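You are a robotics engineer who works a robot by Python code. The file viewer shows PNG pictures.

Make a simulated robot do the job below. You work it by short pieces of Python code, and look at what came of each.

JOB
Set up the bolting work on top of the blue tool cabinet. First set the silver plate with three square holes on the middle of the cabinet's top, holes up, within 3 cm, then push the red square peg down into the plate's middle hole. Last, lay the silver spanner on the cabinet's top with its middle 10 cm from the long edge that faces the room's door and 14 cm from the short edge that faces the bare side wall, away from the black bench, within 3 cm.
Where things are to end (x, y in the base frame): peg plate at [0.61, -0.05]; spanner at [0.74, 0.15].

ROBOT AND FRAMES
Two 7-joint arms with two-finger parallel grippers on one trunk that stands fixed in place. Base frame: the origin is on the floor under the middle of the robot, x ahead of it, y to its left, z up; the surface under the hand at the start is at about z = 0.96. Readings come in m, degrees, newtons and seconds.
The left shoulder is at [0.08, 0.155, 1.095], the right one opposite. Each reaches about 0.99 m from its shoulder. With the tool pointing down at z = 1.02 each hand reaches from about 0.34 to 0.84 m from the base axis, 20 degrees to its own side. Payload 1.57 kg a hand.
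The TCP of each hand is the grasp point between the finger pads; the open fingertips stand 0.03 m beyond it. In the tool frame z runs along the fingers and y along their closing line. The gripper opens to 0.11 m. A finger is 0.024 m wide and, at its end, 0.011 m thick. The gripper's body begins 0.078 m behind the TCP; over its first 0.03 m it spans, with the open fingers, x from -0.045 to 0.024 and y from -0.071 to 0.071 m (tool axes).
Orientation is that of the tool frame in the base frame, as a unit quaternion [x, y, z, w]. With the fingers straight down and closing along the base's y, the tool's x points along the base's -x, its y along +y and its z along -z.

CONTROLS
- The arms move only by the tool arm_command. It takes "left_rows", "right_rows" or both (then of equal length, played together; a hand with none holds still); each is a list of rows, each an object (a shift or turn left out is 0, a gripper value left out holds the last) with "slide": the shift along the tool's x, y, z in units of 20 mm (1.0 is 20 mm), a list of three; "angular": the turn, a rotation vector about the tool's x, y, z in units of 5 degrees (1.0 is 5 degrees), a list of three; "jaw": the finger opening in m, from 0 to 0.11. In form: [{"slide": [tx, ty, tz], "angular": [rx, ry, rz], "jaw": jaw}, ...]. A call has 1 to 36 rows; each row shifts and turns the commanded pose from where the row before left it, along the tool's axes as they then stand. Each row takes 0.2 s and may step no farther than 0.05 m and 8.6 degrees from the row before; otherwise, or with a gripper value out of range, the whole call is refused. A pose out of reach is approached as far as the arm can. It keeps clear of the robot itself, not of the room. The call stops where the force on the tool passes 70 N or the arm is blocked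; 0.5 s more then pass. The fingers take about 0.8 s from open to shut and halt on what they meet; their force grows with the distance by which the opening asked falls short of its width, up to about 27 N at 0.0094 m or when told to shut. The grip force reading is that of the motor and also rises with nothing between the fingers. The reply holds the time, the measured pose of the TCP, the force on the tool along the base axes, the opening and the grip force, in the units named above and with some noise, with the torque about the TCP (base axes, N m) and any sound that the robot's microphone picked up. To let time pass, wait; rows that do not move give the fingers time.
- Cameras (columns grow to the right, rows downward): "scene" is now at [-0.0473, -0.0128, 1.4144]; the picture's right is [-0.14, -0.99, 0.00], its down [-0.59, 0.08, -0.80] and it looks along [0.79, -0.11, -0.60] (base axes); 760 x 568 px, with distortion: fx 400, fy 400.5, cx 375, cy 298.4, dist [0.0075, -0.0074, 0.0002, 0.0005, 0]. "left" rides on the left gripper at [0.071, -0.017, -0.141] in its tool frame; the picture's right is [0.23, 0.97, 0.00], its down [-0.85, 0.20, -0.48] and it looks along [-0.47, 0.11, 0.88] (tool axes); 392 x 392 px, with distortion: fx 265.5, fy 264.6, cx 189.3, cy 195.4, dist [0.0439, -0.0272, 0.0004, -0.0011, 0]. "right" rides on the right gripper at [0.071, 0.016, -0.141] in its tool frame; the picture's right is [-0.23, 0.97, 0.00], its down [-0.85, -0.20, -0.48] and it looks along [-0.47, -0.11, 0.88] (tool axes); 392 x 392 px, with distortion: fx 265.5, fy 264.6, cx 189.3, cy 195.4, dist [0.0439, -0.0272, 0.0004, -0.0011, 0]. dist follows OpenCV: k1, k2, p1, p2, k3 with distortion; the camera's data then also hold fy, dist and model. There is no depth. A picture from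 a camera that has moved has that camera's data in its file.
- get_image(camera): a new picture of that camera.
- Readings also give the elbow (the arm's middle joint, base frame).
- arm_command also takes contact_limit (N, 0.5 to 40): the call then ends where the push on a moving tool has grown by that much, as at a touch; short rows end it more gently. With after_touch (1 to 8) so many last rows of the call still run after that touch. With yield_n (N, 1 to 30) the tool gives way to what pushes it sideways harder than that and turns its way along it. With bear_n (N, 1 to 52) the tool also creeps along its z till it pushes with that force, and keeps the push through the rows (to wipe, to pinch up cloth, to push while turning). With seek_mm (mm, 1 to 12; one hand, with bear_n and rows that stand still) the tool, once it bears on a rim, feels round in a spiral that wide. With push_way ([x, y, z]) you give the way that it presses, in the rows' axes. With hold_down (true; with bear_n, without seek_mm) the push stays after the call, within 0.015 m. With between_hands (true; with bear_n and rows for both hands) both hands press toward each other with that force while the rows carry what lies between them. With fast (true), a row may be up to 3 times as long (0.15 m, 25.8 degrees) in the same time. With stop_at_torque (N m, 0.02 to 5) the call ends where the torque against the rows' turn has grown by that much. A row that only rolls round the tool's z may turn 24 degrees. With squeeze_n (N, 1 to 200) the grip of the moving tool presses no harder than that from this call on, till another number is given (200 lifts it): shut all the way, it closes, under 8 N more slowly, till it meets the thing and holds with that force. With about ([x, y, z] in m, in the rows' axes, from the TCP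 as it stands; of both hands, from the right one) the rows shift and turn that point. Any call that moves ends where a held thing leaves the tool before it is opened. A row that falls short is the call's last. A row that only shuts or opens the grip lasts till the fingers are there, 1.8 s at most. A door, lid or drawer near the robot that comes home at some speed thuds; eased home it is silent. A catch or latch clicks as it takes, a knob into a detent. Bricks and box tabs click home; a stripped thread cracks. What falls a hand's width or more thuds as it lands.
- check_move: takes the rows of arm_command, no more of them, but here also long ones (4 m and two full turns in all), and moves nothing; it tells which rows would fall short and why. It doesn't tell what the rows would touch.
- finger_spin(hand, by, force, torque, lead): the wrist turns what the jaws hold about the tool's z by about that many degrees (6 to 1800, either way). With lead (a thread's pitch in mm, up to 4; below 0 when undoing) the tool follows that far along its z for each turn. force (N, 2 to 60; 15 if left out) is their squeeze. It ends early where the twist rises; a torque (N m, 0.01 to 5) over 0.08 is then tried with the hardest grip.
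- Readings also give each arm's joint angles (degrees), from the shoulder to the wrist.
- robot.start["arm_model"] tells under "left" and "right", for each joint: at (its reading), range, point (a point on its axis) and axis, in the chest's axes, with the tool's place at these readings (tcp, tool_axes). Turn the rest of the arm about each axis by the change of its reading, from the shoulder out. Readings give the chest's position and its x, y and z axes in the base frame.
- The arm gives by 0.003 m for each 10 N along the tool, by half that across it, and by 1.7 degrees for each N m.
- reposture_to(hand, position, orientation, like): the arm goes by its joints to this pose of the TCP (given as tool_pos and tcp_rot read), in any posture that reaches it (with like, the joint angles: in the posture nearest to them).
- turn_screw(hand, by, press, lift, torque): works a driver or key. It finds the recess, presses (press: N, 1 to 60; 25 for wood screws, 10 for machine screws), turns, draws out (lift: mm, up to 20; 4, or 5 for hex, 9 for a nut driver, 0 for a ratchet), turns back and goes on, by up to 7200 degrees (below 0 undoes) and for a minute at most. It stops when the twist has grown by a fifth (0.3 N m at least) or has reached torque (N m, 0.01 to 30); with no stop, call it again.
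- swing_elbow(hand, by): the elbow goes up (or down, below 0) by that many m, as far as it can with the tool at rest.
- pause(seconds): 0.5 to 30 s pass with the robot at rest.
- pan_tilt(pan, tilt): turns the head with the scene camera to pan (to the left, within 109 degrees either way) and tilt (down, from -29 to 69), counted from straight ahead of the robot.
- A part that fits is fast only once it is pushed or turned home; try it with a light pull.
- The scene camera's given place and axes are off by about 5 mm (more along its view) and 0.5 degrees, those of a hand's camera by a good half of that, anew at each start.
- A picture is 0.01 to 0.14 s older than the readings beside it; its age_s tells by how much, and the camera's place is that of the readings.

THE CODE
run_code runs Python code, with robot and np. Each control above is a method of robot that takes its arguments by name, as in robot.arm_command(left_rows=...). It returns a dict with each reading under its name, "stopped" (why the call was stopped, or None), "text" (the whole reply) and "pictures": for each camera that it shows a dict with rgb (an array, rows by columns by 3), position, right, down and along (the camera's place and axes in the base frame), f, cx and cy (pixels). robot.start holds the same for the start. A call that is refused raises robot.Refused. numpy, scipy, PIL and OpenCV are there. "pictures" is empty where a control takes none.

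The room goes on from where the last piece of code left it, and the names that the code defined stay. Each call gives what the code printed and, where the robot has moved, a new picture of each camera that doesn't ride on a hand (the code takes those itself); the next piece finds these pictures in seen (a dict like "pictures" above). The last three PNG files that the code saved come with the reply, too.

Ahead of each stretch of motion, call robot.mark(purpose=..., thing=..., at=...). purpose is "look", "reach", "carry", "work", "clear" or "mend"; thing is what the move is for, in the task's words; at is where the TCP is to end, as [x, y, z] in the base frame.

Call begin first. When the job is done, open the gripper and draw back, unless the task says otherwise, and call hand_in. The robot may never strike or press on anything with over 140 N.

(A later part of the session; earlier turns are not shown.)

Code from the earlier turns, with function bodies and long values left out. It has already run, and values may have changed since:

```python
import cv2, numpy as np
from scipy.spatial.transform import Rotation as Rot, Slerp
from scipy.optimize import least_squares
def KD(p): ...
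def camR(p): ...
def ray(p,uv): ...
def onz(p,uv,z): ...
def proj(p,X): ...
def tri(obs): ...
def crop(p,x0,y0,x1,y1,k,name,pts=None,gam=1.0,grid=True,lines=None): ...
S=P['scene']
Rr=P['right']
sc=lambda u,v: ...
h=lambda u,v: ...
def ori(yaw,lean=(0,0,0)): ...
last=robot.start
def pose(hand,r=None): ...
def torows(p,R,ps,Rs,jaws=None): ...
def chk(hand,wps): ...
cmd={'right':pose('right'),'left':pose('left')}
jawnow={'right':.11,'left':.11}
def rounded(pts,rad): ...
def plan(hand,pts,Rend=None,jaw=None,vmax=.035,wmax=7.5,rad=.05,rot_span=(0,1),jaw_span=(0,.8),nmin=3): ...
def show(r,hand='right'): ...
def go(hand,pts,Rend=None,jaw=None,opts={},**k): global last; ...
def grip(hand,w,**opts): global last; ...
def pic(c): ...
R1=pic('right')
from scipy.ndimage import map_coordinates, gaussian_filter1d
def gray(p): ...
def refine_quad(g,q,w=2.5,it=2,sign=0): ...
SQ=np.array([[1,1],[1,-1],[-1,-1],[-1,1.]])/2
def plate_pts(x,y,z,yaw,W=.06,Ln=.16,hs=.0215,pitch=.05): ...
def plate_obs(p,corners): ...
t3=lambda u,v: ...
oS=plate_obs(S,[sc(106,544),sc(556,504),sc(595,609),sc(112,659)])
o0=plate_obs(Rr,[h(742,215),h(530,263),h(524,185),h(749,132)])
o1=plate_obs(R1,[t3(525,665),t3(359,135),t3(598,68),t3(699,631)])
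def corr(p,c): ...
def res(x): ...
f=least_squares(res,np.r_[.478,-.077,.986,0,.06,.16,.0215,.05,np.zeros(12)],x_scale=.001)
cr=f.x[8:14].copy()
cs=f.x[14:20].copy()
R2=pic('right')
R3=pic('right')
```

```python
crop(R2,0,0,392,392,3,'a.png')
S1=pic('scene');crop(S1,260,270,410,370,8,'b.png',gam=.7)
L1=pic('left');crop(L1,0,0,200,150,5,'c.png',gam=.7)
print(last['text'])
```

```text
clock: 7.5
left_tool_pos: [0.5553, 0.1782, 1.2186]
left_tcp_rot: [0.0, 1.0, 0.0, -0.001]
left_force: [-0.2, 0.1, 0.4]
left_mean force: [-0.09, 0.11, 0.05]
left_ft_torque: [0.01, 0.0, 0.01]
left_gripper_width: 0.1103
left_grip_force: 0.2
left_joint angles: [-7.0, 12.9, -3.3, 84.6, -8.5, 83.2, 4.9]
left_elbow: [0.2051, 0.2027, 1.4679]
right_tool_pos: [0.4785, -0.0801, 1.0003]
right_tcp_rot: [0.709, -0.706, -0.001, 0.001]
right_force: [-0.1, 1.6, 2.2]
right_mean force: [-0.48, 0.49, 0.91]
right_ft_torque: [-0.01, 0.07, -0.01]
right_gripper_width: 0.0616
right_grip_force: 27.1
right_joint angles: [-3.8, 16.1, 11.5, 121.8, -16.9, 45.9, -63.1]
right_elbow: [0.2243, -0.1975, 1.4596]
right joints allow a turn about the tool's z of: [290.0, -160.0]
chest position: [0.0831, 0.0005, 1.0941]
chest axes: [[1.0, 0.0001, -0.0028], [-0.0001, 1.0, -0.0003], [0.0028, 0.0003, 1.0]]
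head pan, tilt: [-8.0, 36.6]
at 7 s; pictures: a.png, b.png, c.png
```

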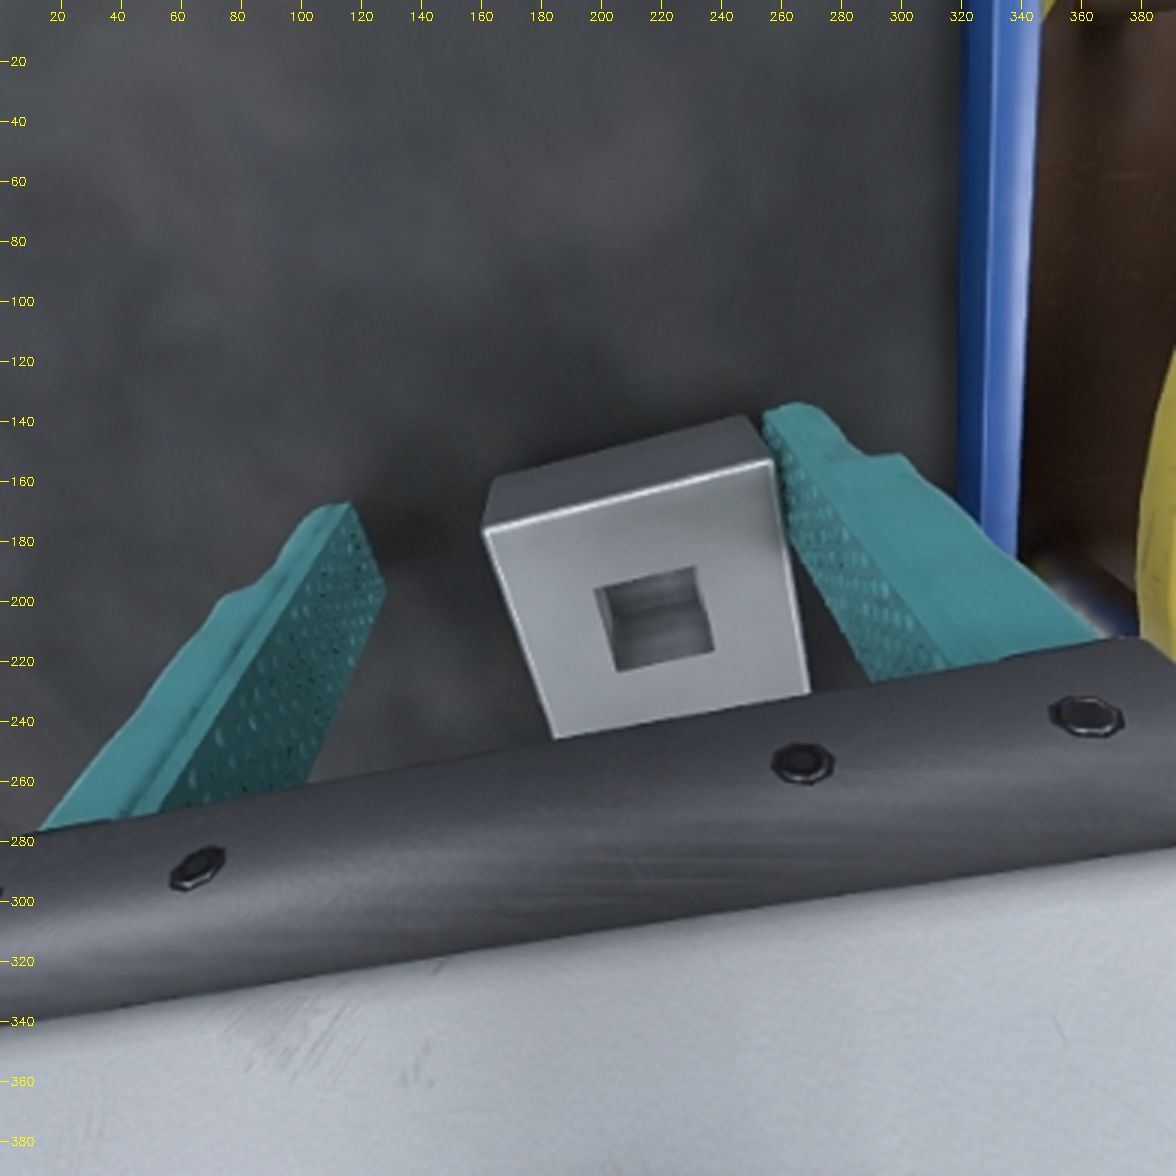

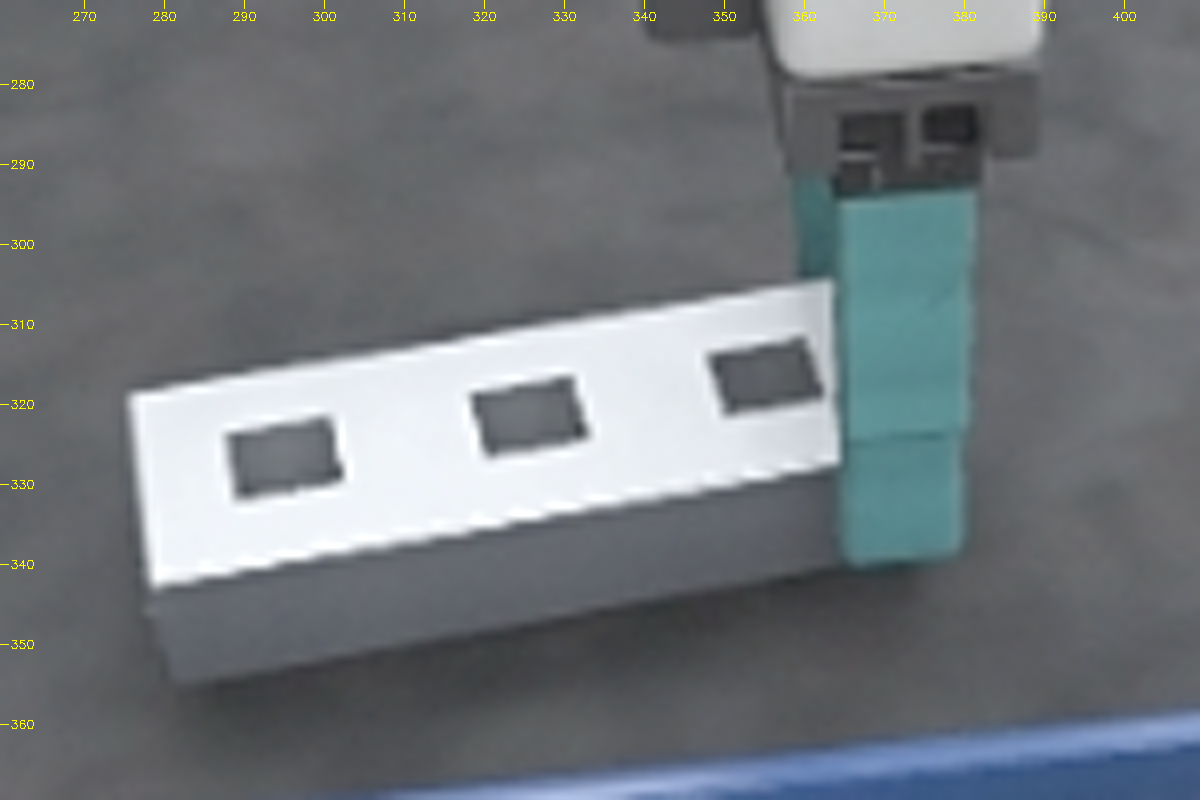

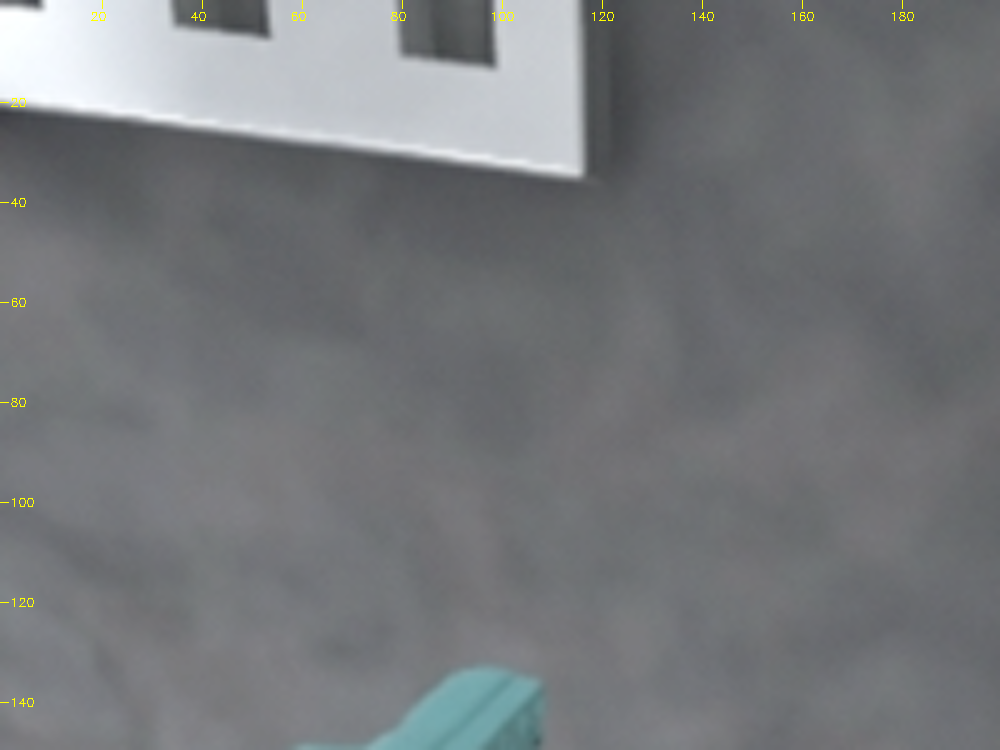

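```python
dims=f.x[4:8].copy(); zt=f.x[2]
t8=lambda u,v:(260+(u+.5)/8-.5,270+(v+.5)/8-.5)
Sc=corr(S1,cs)
print(onz(Sc,t8(529,417),zt),onz(Sc,t8(285,458),zt),onz(Sc,t8(765,376),zt))
def fit_plate(views,x0,its=2):
    # views: (picture(corrected), list of hole idx)
    x=np.array(x0,float)
    for _ in range(its):
        ob=[]
        for p,ks in views:
            u=proj(p,plate_pts(x[0],x[1],zt,x[2],*dims));g=gray(p)
            for k in ks: ob.append((p,k,refine_quad(g,u[4*k:4*k+4],w=2.5,sign=1)))
        rr=lambda x:np.concatenate([(proj(p,plate_pts(x[0],x[1],zt,x[2],*dims))[4*k:4*k+4]-o).ravel() for p,k,o in ob])
        ff=least_squares(rr,x,x_scale=[.001,.001,1]);x=ff.x
    return x,np.sqrt(np.mean(ff.fun**2))
a=onz(Sc,t8(529,417),zt);d=onz(Sc,t8(285,458),zt)-onz(Sc,t8(765,376),zt)
x0=[a[0],a[1],np.degrees(np.arctan2(-d[0],d[1]))]
print(fit_plate([(Sc,[1,2,3])],x0))
Rc=corr(R3,cr)
for uv in [(421,566),(692,474),(511,748),(763,702),(598,635)]: print(onz(Rc,t3(*uv),zt))
for uv in [(433,508),(679,427)]: print([onz(Rc,t3(*uv),z) for z in(.96,.965,.97)])
```

```text
[ 0.4711 -0.0081  0.9939] [0.4651 0.0417 0.9939] [ 0.4775 -0.0578  0.9939]
(array([ 0.4713, -0.008 ,  6.9397]), np.float64(0.12387357762523579))
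[ 0.5089 -0.0837  0.9939]
[ 0.4516 -0.0912  0.9939]
[ 0.5032 -0.033   0.9939]
[ 0.4442 -0.0333  0.9939]
[ 0.4769 -0.0591  0.9939]
[array([ 0.5119, -0.0828,  0.96  ]), array([ 0.5105, -0.0847,  0.965 ]), array([ 0.5091, -0.0866,  0.97  ])]
[array([ 0.4502, -0.0896,  0.96  ]), array([ 0.4506, -0.0913,  0.965 ]), array([ 0.4509, -0.0929,  0.97  ])]
at 7 s; pictures: none, as the robot has not moved
```

```python
robot.mark(purpose='mend',thing='silver plate with three square holes',at=[.471,-.009,.999])
grip('right',.095)
go('right',[(.4715,-.009,.999)],ori(97),vmax=.022)
R4=pic('right'); crop(R4,0,0,392,392,3,'a.png')
print(fit_plate([(corr(R4,cr),[1,2])],[.471,-.009,7]))
```

```text
stopped None clock 8.4
  tool_pos [0.4784, -0.0807, 0.9999]
  tcp_rot [0.709, -0.706, -0.001, 0.001]
  force [-0.8, -0.1, -0.8]
  ft_torque [-0.03, 0.01, -0.01]
  gripper_width 0.0947
  grip_force 0.0
  joint angles [-3.8, 16.1, 11.5, 121.8, -16.9, 45.9, -63.2]
  elbow [0.2243, -0.1975, 1.4596]
["right joints allow a turn about the tool's z of: [290.0, -160.0]"]
5 rows
stopped None clock 9.8
  tool_pos [0.4698, -0.0094, 1.0004]
  tcp_rot [0.748, -0.663, -0.002, -0.001]
  force [0.0, -0.1, -0.2]
  ft_torque [-0.02, -0.01, 0.01]
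  gripper_width 0.0947
  grip_force 0.1
  joint angles [-10.5, 19.3, 15.1, 119.7, -18.1, 46.9, -59.0]
  elbow [0.2381, -0.1763, 1.4554]
["right joints allow a turn about the tool's z of: [290.0, -160.0]"]
  err [-0.0017 -0.0004  0.0014] [ 0.2378  0.0958 -0.1052]
(array([ 0.4712, -0.0086,  6.8079]), np.float64(0.15634871426483143))
at 10 s; pictures: scene, a.png
```

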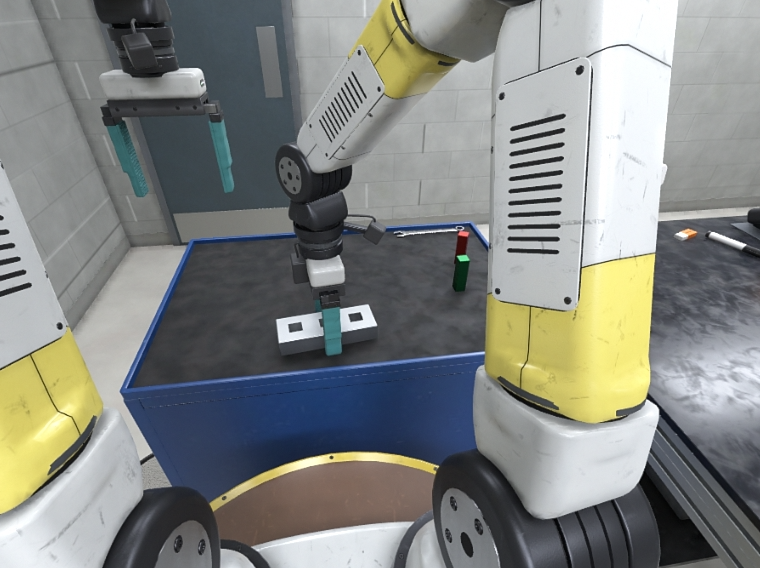

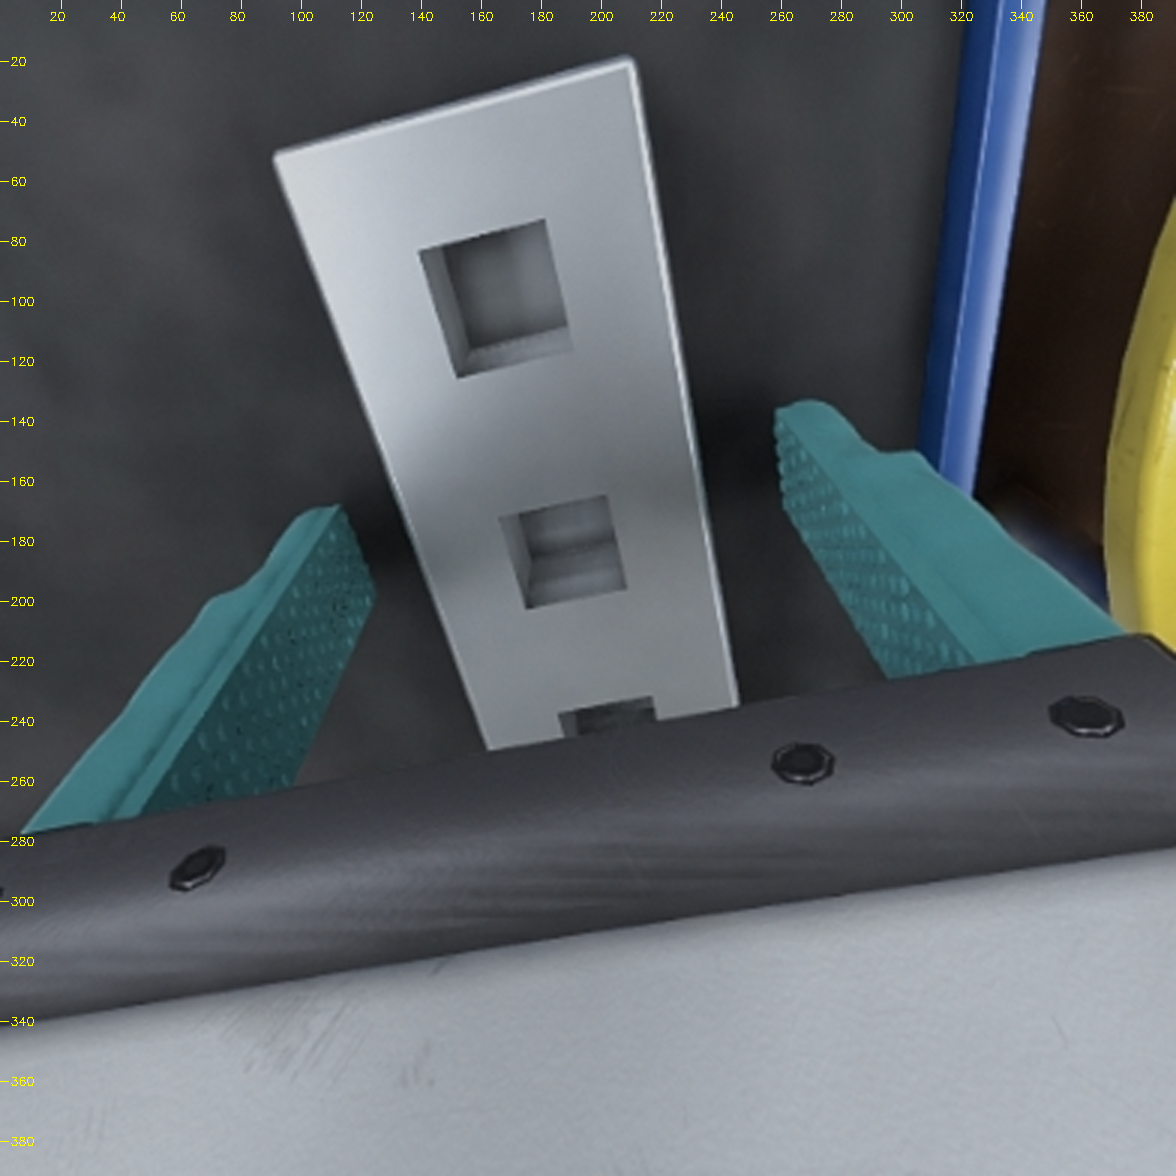

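```python
robot.mark(purpose='reach',thing='silver plate with three square holes',at=[.471,-.009,.999])
grip('right',0.0)
R5=pic('right'); r5=last
x5=fit_plate([(corr(R5,cr),[1,2])],[.470,-.009,7]);print(x5)
if .054<last['right_gripper_width']<.062 and x5[1]<.6:
    robot.mark(purpose='carry',thing='silver plate with three square holes',at=[.61,-.05,.999])
    go('right',[(.4715,-.009,1.04),(.611,-.05,1.04),(.611,-.05,1.008)],ori(90),vmax=.028,rad=.04,rot_span=(.15,.85))
    R6=pic('right'); crop(R6,0,0,392,392,3,'a.png')
```

```text
stopped None clock 11.2
  tool_pos [0.4711, -0.0101, 1.0]
  tcp_rot [0.748, -0.663, 0.0, -0.001]
  force [-0.3, -1.9, 1.6]
  ft_torque [0.25, 0.05, 0.13]
  gripper_width 0.0598
  grip_force 26.6
  joint angles [-10.6, 19.1, 15.0, 119.8, -18.2, 46.8, -58.9]
  elbow [0.2399, -0.173, 1.4533]
["right joints allow a turn about the tool's z of: [290.0, -160.0]"]
(array([ 0.4712, -0.0086,  6.9091]), np.float64(1.7166804114245242))
at 11 s; pictures: scene
```

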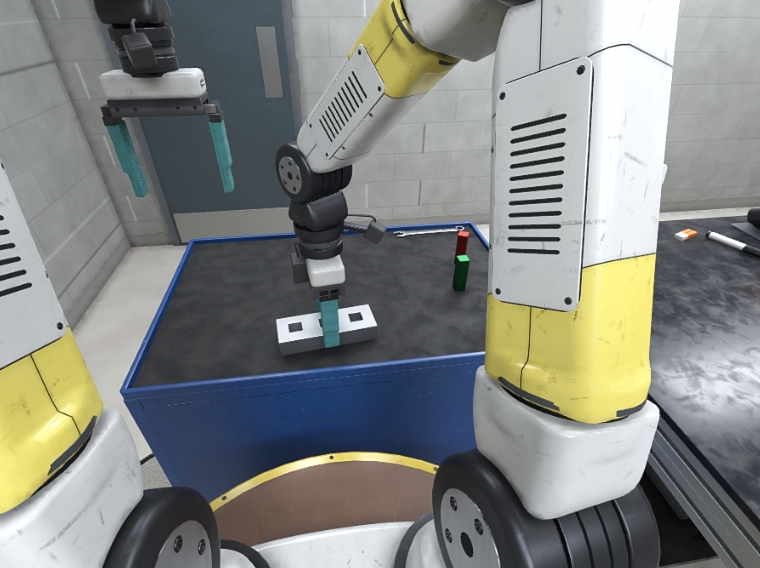

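```python
x5=fit_plate([(corr(R5,cr),[1,2])],[.4712,-.0086,6.9]);print(x5)
robot.mark(purpose='carry',thing='silver plate with three square holes',at=[.61,-.05,.999])
go('right',[(.4715,-.009,1.04),(.611,-.051,1.04),(.611,-.051,1.009)],ori(90),vmax=.028,rad=.04,rot_span=(.15,.85))
R6=pic('right'); crop(R6,0,0,392,392,3,'a.png')
```

```text
(array([ 0.4712, -0.0086,  6.907 ]), np.float64(1.7239145719195617))
10 rows
stopped None clock 13.5
  tool_pos [0.6106, -0.0504, 1.0098]
  tcp_rot [-0.706, 0.708, -0.002, -0.002]
  force [0.0, 0.0, -6.4]
  ft_torque [-0.03, 0.02, 0.01]
  gripper_width 0.0598
  grip_force 26.8
  joint angles [-5.5, 31.8, 11.5, 94.6, -18.0, 57.8, -64.2]
  elbow [0.3176, -0.172, 1.4083]
["right joints allow a turn about the tool's z of: [300.0, -140.0]"]
  err [-0.0004  0.0006  0.0008] [-0.3242  0.     -0.1621]
at 14 s; pictures: scene, a.png
```

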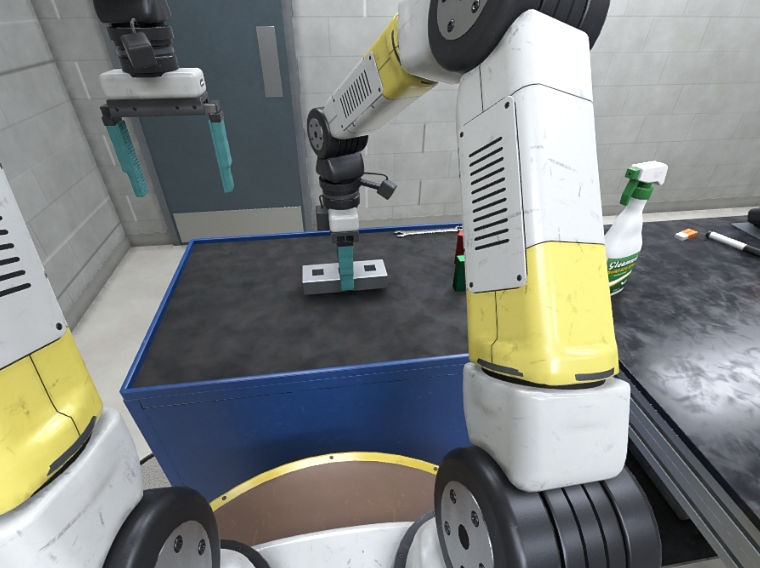

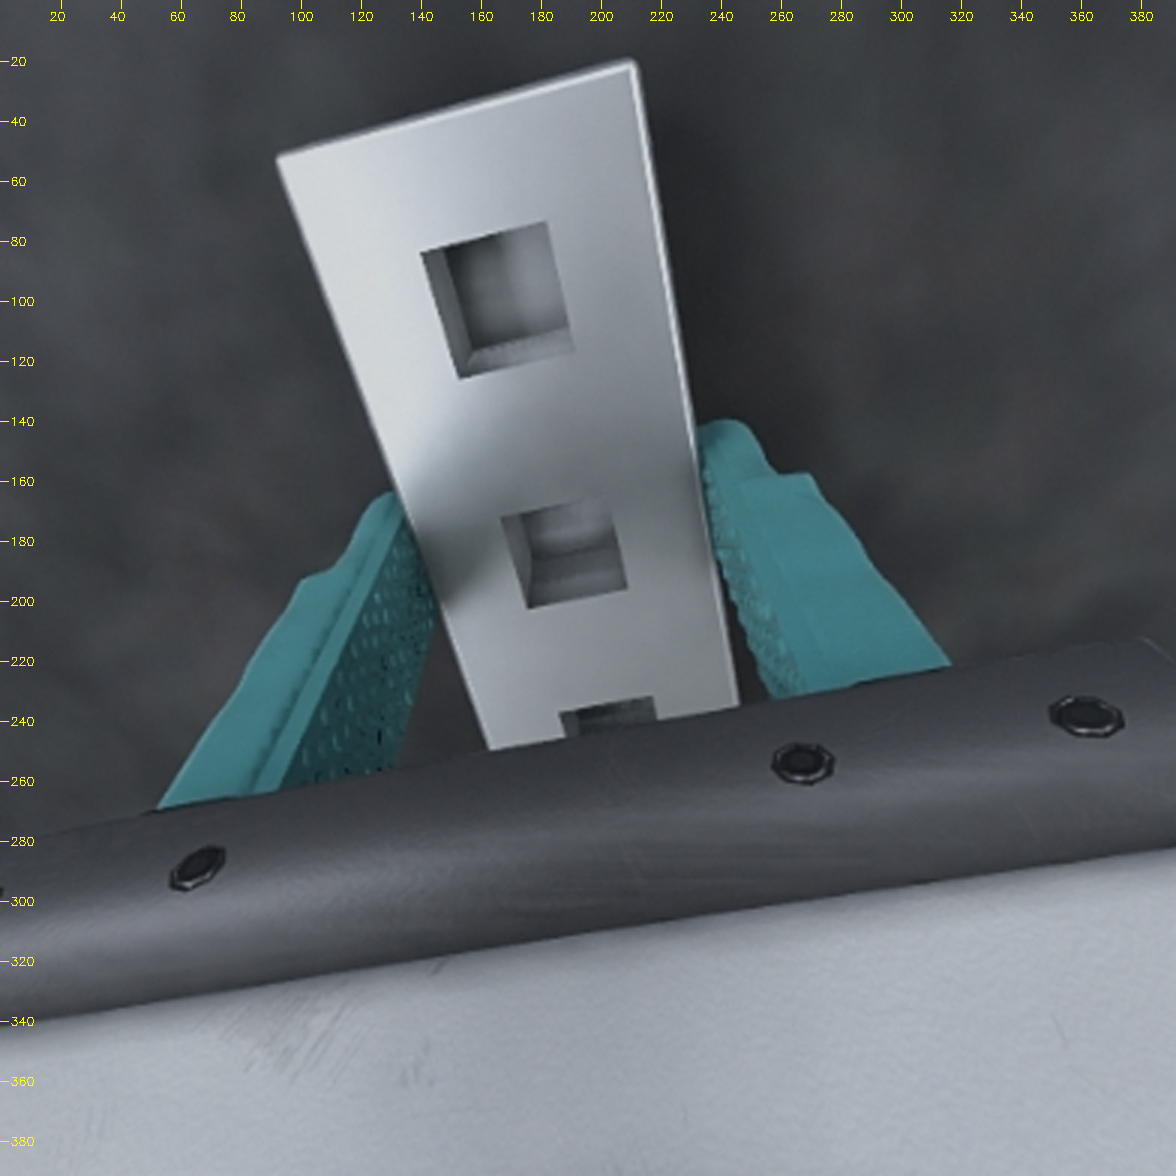

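```python
robot.mark(purpose='carry',thing='silver plate with three square holes',at=[.61,-.05,.999])
go('right',[(.611,-.051,.997)],vmax=.003,opts=dict(contact_limit=6))
if last['right_force'][2]>-4.5 or last['stopped']:
    robot.mark(purpose='clear',thing='silver plate with three square holes',at=[.61,-.05,.999])
    grip('right',.082)
R7=pic('right');r7=last; crop(R7,0,0,392,392,3,'a.png')
print(fit_plate([(corr(R7,cr),[1,2])],[.6106,-.0495,0]))
R0c=corr(Rr,cr);S0c=corr(S,cs)
for a,b in zip([(195.6,232.8),(205.6,235.3),(203,243.7),(192.4,242)],[(467,236.3),(457.3,234.9),(459.6,230.6),(469,231.8)]): print(tri([(R0c,a),(S0c,b)]))
print(tri([(S0c,(455.5,291)),(R0c,(208,167.8))]),tri([(S0c,(464,290)),(R0c,(198.3,169.8))]))
```

```text
6 rows
stopped None clock 14.9
  tool_pos [0.6087, -0.052, 1.0012]
  tcp_rot [-0.706, 0.708, 0.001, 0.001]
  force [-0.2, -0.7, -1.9]
  ft_torque [-0.33, 0.01, 0.0]
  gripper_width 0.0598
  grip_force 26.9
  joint angles [-5.2, 32.4, 11.5, 95.4, -18.1, 56.3, -64.3]
  elbow [0.3205, -0.176, 1.4047]
["right joints allow a turn about the tool's z of: [300.0, -140.0]"]
  err [-0.0023 -0.001   0.0042] [ 0.1621 -0.     -0.1621]
stopped None clock 16.4
  tool_pos [0.6091, -0.0519, 1.0013]
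  tcp_rot [-0.706, 0.708, 0.001, -0.001]
  force [-0.5, -0.1, -1.3]
  ft_torque [0.0, -0.02, 0.0]
  gripper_width 0.0816
  grip_force 0.0
  joint angles [-5.3, 32.5, 11.5, 95.1, -18.0, 56.6, -64.3]
  elbow [0.3204, -0.1738, 1.4061]
["right joints allow a turn about the tool's z of: [300.0, -140.0]"]
(array([ 0.6103, -0.0496, -0.1259]), np.float64(0.18477217753519382))
(array([ 0.6511, -0.3065,  1.0359]), [0.0001, 0.0001])
(array([ 0.6618, -0.29  ,  1.0346]), [0.0005, 0.0005])
(array([ 0.6776, -0.2989,  1.0363]), [0.0004, 0.0004])
(array([ 0.6698, -0.3168,  1.0361]), [0.0003, 0.0003])
(array([ 0.5623, -0.2626,  0.9665]), [0.0003, 0.0003]) (array([ 0.5624, -0.2803,  0.9668]), [0.0002, 0.0002])
at 16 s; pictures: scene, a.png
```

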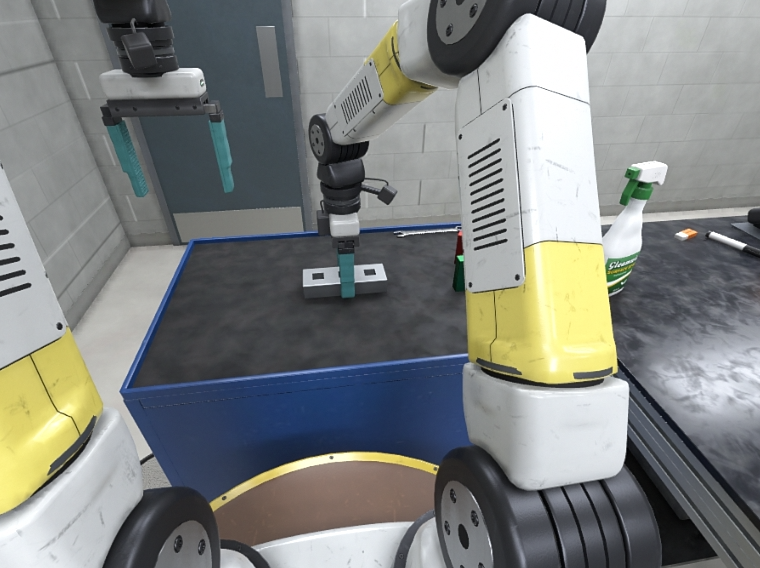

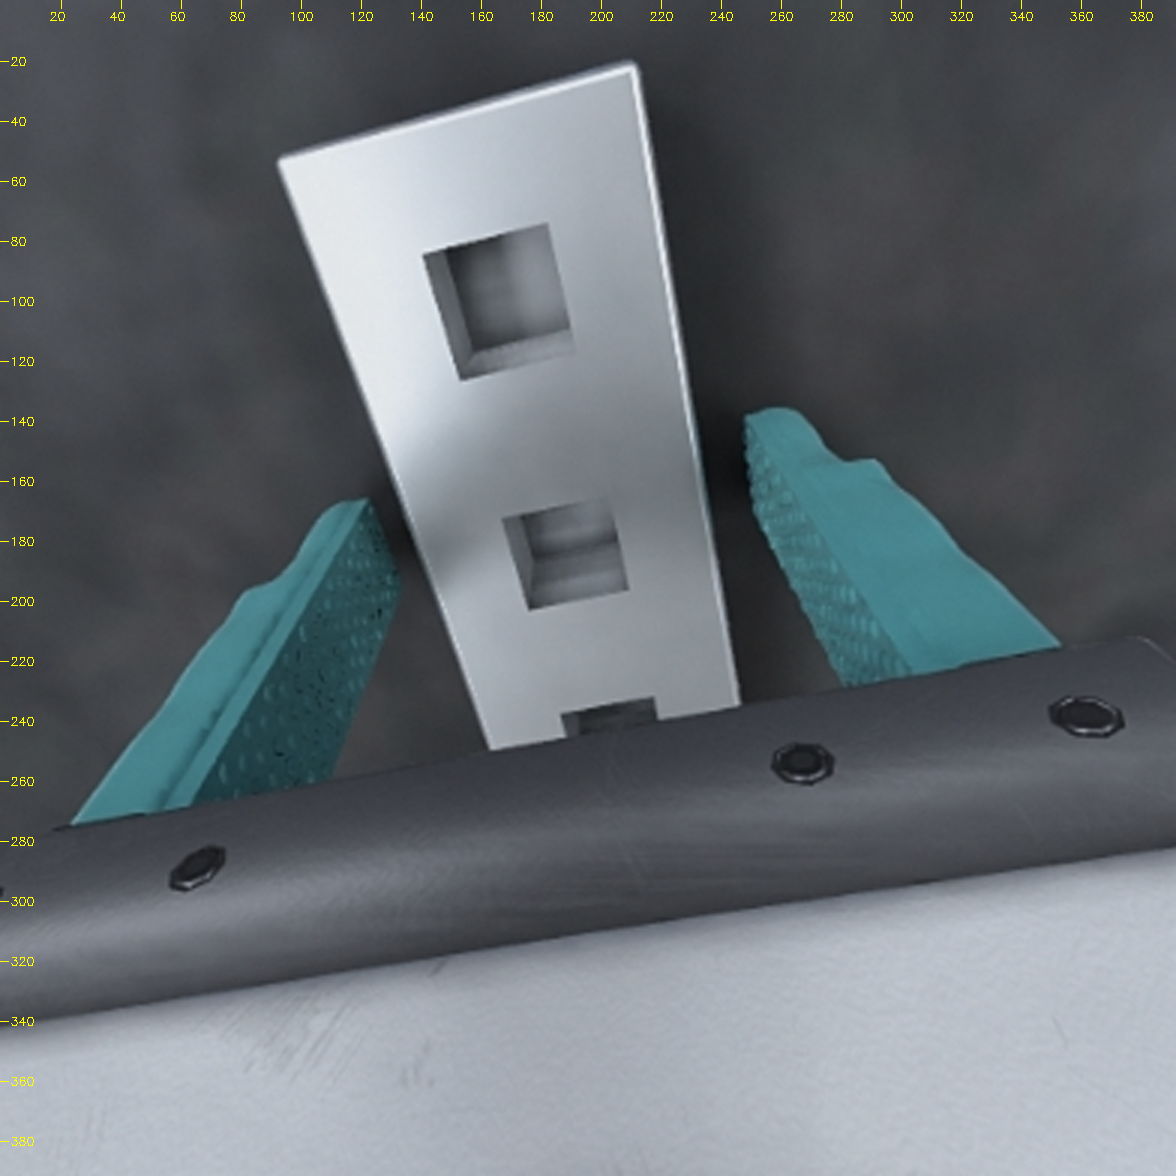

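```python
print('bottle',tri([(S0c,(620,270)),(R0c,h(75,410))]))
robot.mark(purpose='reach',thing='red square peg',at=[.665,-.303,1.036])
go('right',[(.611,-.051,1.10),(.666,-.303,1.10),(.666,-.303,1.088)],ori(62),jaw=.06,vmax=.038,rad=.06,rot_span=(.25,.95),jaw_span=(.35,.85))
R8=pic('right');r8=last; crop(R8,0,0,392,392,3,'a.png')
crop(R8,130,100,230,200,10,'b.png',gam=.7)
```

```text
bottle (array([ 0.5534, -0.5903,  0.99  ]), [0.0045, 0.0045])
13 rows
stopped None clock 19.7
  tool_pos [0.6642, -0.3025, 1.0894]
  tcp_rot [-0.516, 0.857, -0.002, 0.0]
  force [0.6, 0.1, 0.5]
  ft_torque [-0.03, 0.03, -0.01]
  gripper_width 0.0604
  grip_force 0.1
  joint angles [12.7, 32.6, 3.6, 71.9, -11.4, 73.9, -68.7]
  elbow [0.3161, -0.2528, 1.3916]
["right joints allow a turn about the tool's z of: [280.0, -120.0]"]
  err [-0.0018  0.0005  0.0014] [-0.1964 -0.118   0.1043]
at 20 s; pictures: scene, a.png, b.png
```

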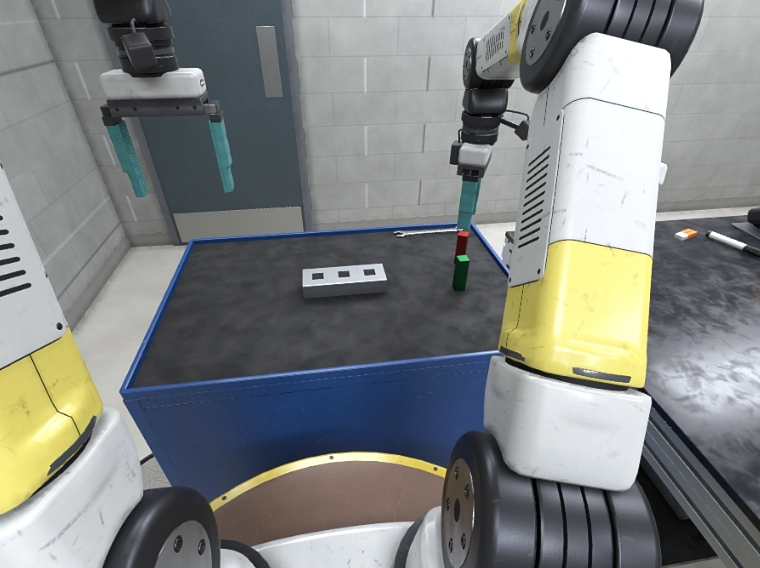

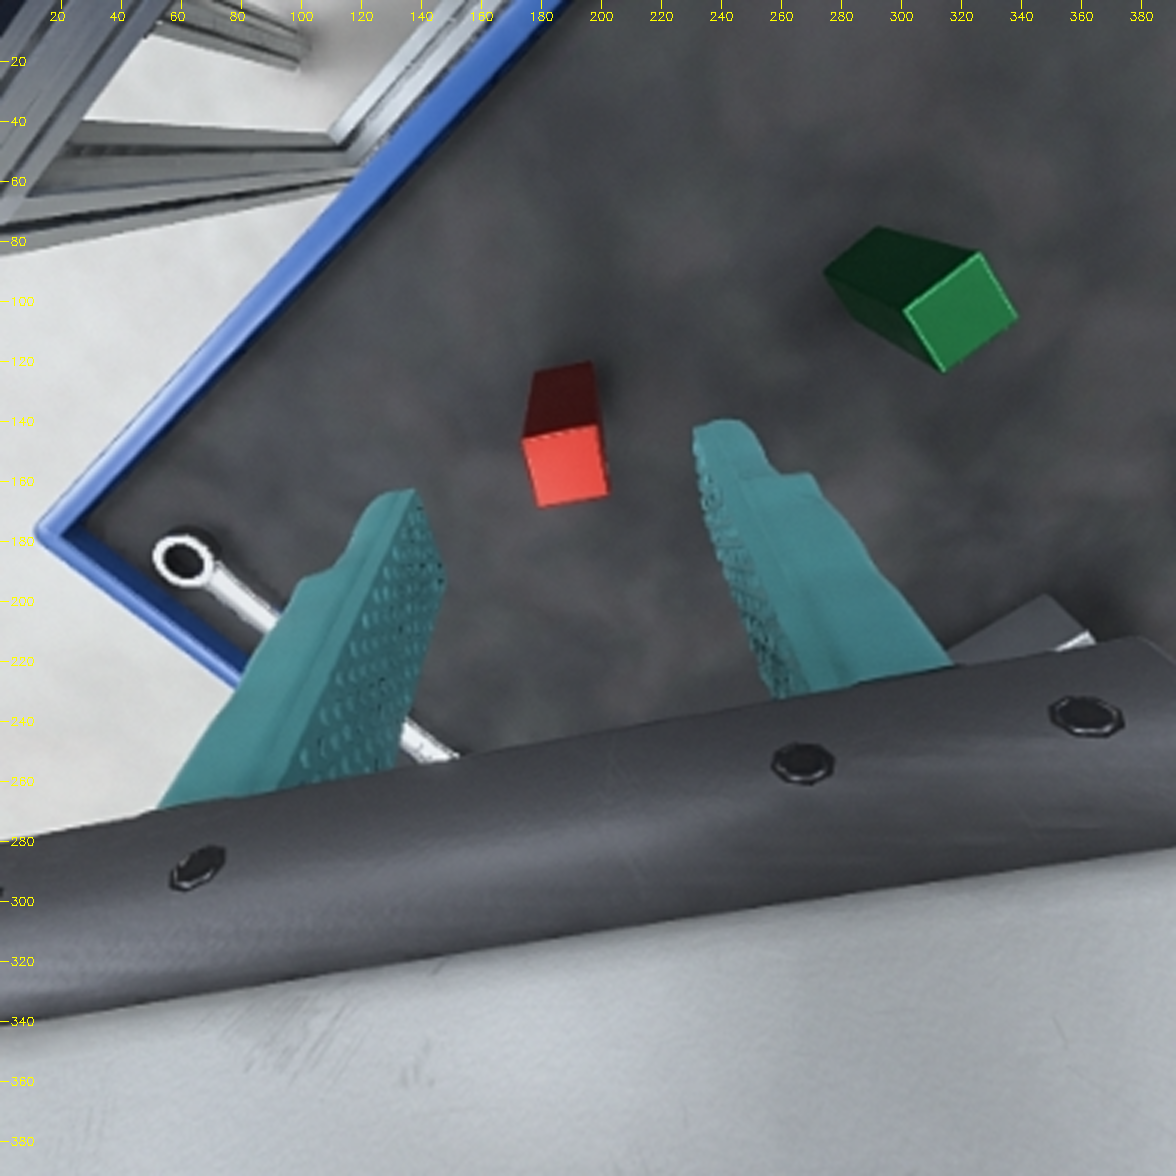

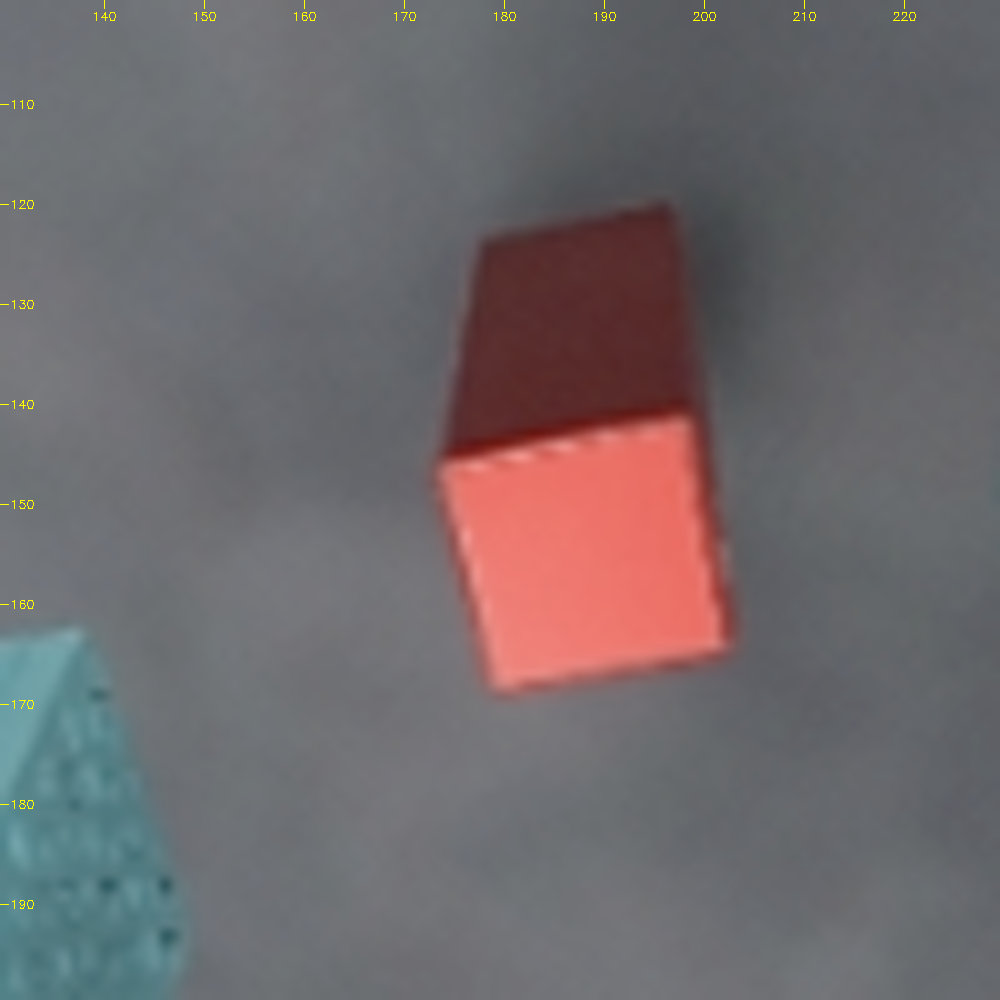

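```python
def luma(p): return p['rgb'].astype(float)@[.299,.587,.114]
R8c=corr(R8,cr)
q8=refine_quad(luma(R8),[(173.5,146),(198.8,141),(202.5,164.5),(179,168.7)],sign=-1);print(q8)
q0=refine_quad(luma(Rr),[(192.4,242),(195.6,232.8),(205.6,235.3),(203,243.7)],w=1.5,sign=-1)
qs=[(469,231.8),(467,236.3),(457.3,234.9),(459.6,230.6)]
for i in range(4): print(tri([(R8c,q8[i]),(R0c,q0[i])]),tri([(R8c,q8[i]),(S0c,qs[i])]))
for z in(1.033,1.035,1.037):
    X=np.array([onz(R8c,u,z) for u in q8]);e=np.roll(X,-1,0)-X
    print(z,X.mean(0),np.linalg.norm(e,axis=1),np.degrees(np.arctan2(e[:,1],e[:,0])),X[:2].mean(0))
for z in(.961,.964,.967):
    X=np.array([onz(R8c,u,z) for u in [(177.7,123.6),(196.7,119.8)]]);print(z,X.mean(0),np.linalg.norm(X[0]-X[1]))
for uv in [(183,560),(222,580),(275,620),(410,735),(445,760)]: print('spanner',onz(R8c,t3(*uv),.968))
for uv in [(78,532),(150,590),(245,662)]: print('rim foot',onz(R8c,t3(*uv),.965))
for uv in [(64,533),(240,675),(34,533),(235,690)]: print('rim top',onz(R8c,t3(*uv),.977))
print(tri([(R8c,t3(183,560)),(S0c,(459,227.3))]),tri([(R8c,t3(50,533)),(S0c,(469.5,222))]))
for uv in [(394,233),(397,235.5),(405,234),(430,231.5),(455,229.7)]: print(onz(S0c,uv,.969))
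```

```text
[[173.382  145.7404]
 [197.9957 141.0363]
 [201.5325 164.4401]
 [179.352  168.2054]]
(array([ 0.6706, -0.3169,  1.034 ]), [0.0005, 0.0005]) (array([ 0.67  , -0.3174,  1.0357]), [0.0003, 0.0003])
(array([ 0.6541, -0.3075,  1.0326]), [0.0, 0.0]) (array([ 0.6539, -0.3078,  1.0343]), [0.0002, 0.0002])
(array([ 0.6645, -0.2909,  1.0317]), [0.0001, 0.0001]) (array([ 0.6644, -0.2909,  1.0332]), [0.0004, 0.0004])
(array([ 0.68  , -0.3   ,  1.0326]), [0.0003, 0.0003]) (array([ 0.6794, -0.3005,  1.0348]), [0.0005, 0.0005])
1.033 [ 0.6671 -0.3041  1.033 ] [0.0191 0.0193 0.0179 0.019 ] [ 150.044    58.1089  -30.7159 -118.3905] [ 0.6623 -0.3124  1.033 ]
1.035 [ 0.6666 -0.3046  1.035 ] [0.0189 0.0191 0.0177 0.0188] [ 150.044    58.1089  -30.7159 -118.3905] [ 0.6619 -0.3128  1.035 ]
1.037 [ 0.6661 -0.3052  1.037 ] [0.0187 0.0189 0.0176 0.0186] [ 150.044    58.1089  -30.7159 -118.3905] [ 0.6614 -0.3133  1.037 ]
0.961 [ 0.6624 -0.3114  0.961 ] 0.01932412108314315
0.964 [ 0.6619 -0.3119  0.964 ] 0.01910780362315941
0.967 [ 0.6614 -0.3124  0.967 ] 0.01889148616317564
spanner [ 0.812  -0.3504  0.968 ]
spanner [ 0.8083 -0.3361  0.968 ]
spanner [ 0.8074 -0.3123  0.968 ]
spanner [ 0.8098 -0.2399  0.968 ]
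spanner [ 0.8085 -0.2208  0.968 ]
rim foot [ 0.8329 -0.3816  0.965 ]
rim foot [ 0.834  -0.3507  0.965 ]
rim foot [ 0.8338 -0.3071  0.965 ]
rim top [ 0.827  -0.3834  0.977 ]
rim top [ 0.8303 -0.3068  0.977 ]
rim top [ 0.8347 -0.39    0.977 ]
rim top [ 0.8374 -0.3037  0.977 ]
(array([ 0.8078, -0.3494,  0.9753]), [0.0016, 0.0016]) (array([ 0.8339, -0.3854,  0.9747]), [0.0017, 0.0017])
[ 0.8149 -0.1876  0.969 ]
[ 0.8011 -0.1924  0.969 ]
[ 0.806 -0.213  0.969]
[ 0.8102 -0.2762  0.969 ]
[ 0.8108 -0.3396  0.969 ]
at 20 s; pictures: none, as the robot has not moved
```

```python
robot.mark(purpose='reach',thing='red square peg',at=[.667,-.304,1.032])
go('right',[(.668,-.3043,1.031)],ori(60),jaw=.045,vmax=.018)
R9=pic('right');r9=last
def redtop(p):
    a=p['rgb'].astype(int);m=(a[...,0]>130)&(a[...,0]>1.7*a[...,1]);v,u=np.nonzero(m);return np.array([u.mean(),v.mean()]),len(u)
c,n=redtop(R9);X=onz(corr(R9,cr),c,1.034);print(c,n,X)
if np.linalg.norm(X[:2]-pose('right')[0][:2])<.004:
    grip('right',0.0)
R10=pic('right');r10=last; crop(R9,100,100,280,260,6,'a.png',gam=.7);crop(R10,100,100,280,260,6,'b.png',gam=.7)
```

```text
5 rows
stopped None clock 21.1
  tool_pos [0.6663, -0.3042, 1.0337]
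  tcp_rot [-0.5, 0.866, 0.0, 0.0]
  force [0.4, 0.0, 0.8]
  ft_torque [0.02, 0.0, 0.0]
  gripper_width 0.0451
  grip_force 0.0
  joint angles [13.2, 35.2, 2.9, 76.7, -11.6, 66.7, -66.4]
  elbow [0.3334, -0.2614, 1.3778]
["right joints allow a turn about the tool's z of: [280.0, -120.0]"]
  err [-0.0017  0.0001  0.0027] [-0.      0.      0.0015]
[190.3093 188.1672] 915 [ 0.6654 -0.3043  1.034 ]
stopped None clock 22.1
  tool_pos [0.6661, -0.3041, 1.0338]
  tcp_rot [-0.5, 0.866, -0.001, 0.001]
  force [0.9, -0.3, -0.7]
  ft_torque [0.0, 0.01, 0.0]
  gripper_width 0.0192
  grip_force 27.3
  joint angles [13.2, 35.0, 2.9, 77.1, -11.6, 66.2, -66.4]
  elbow [0.3297, -0.2588, 1.3813]
["right joints allow a turn about the tool's z of: [280.0, -120.0]"]
at 22 s; pictures: scene, a.png, b.png
```

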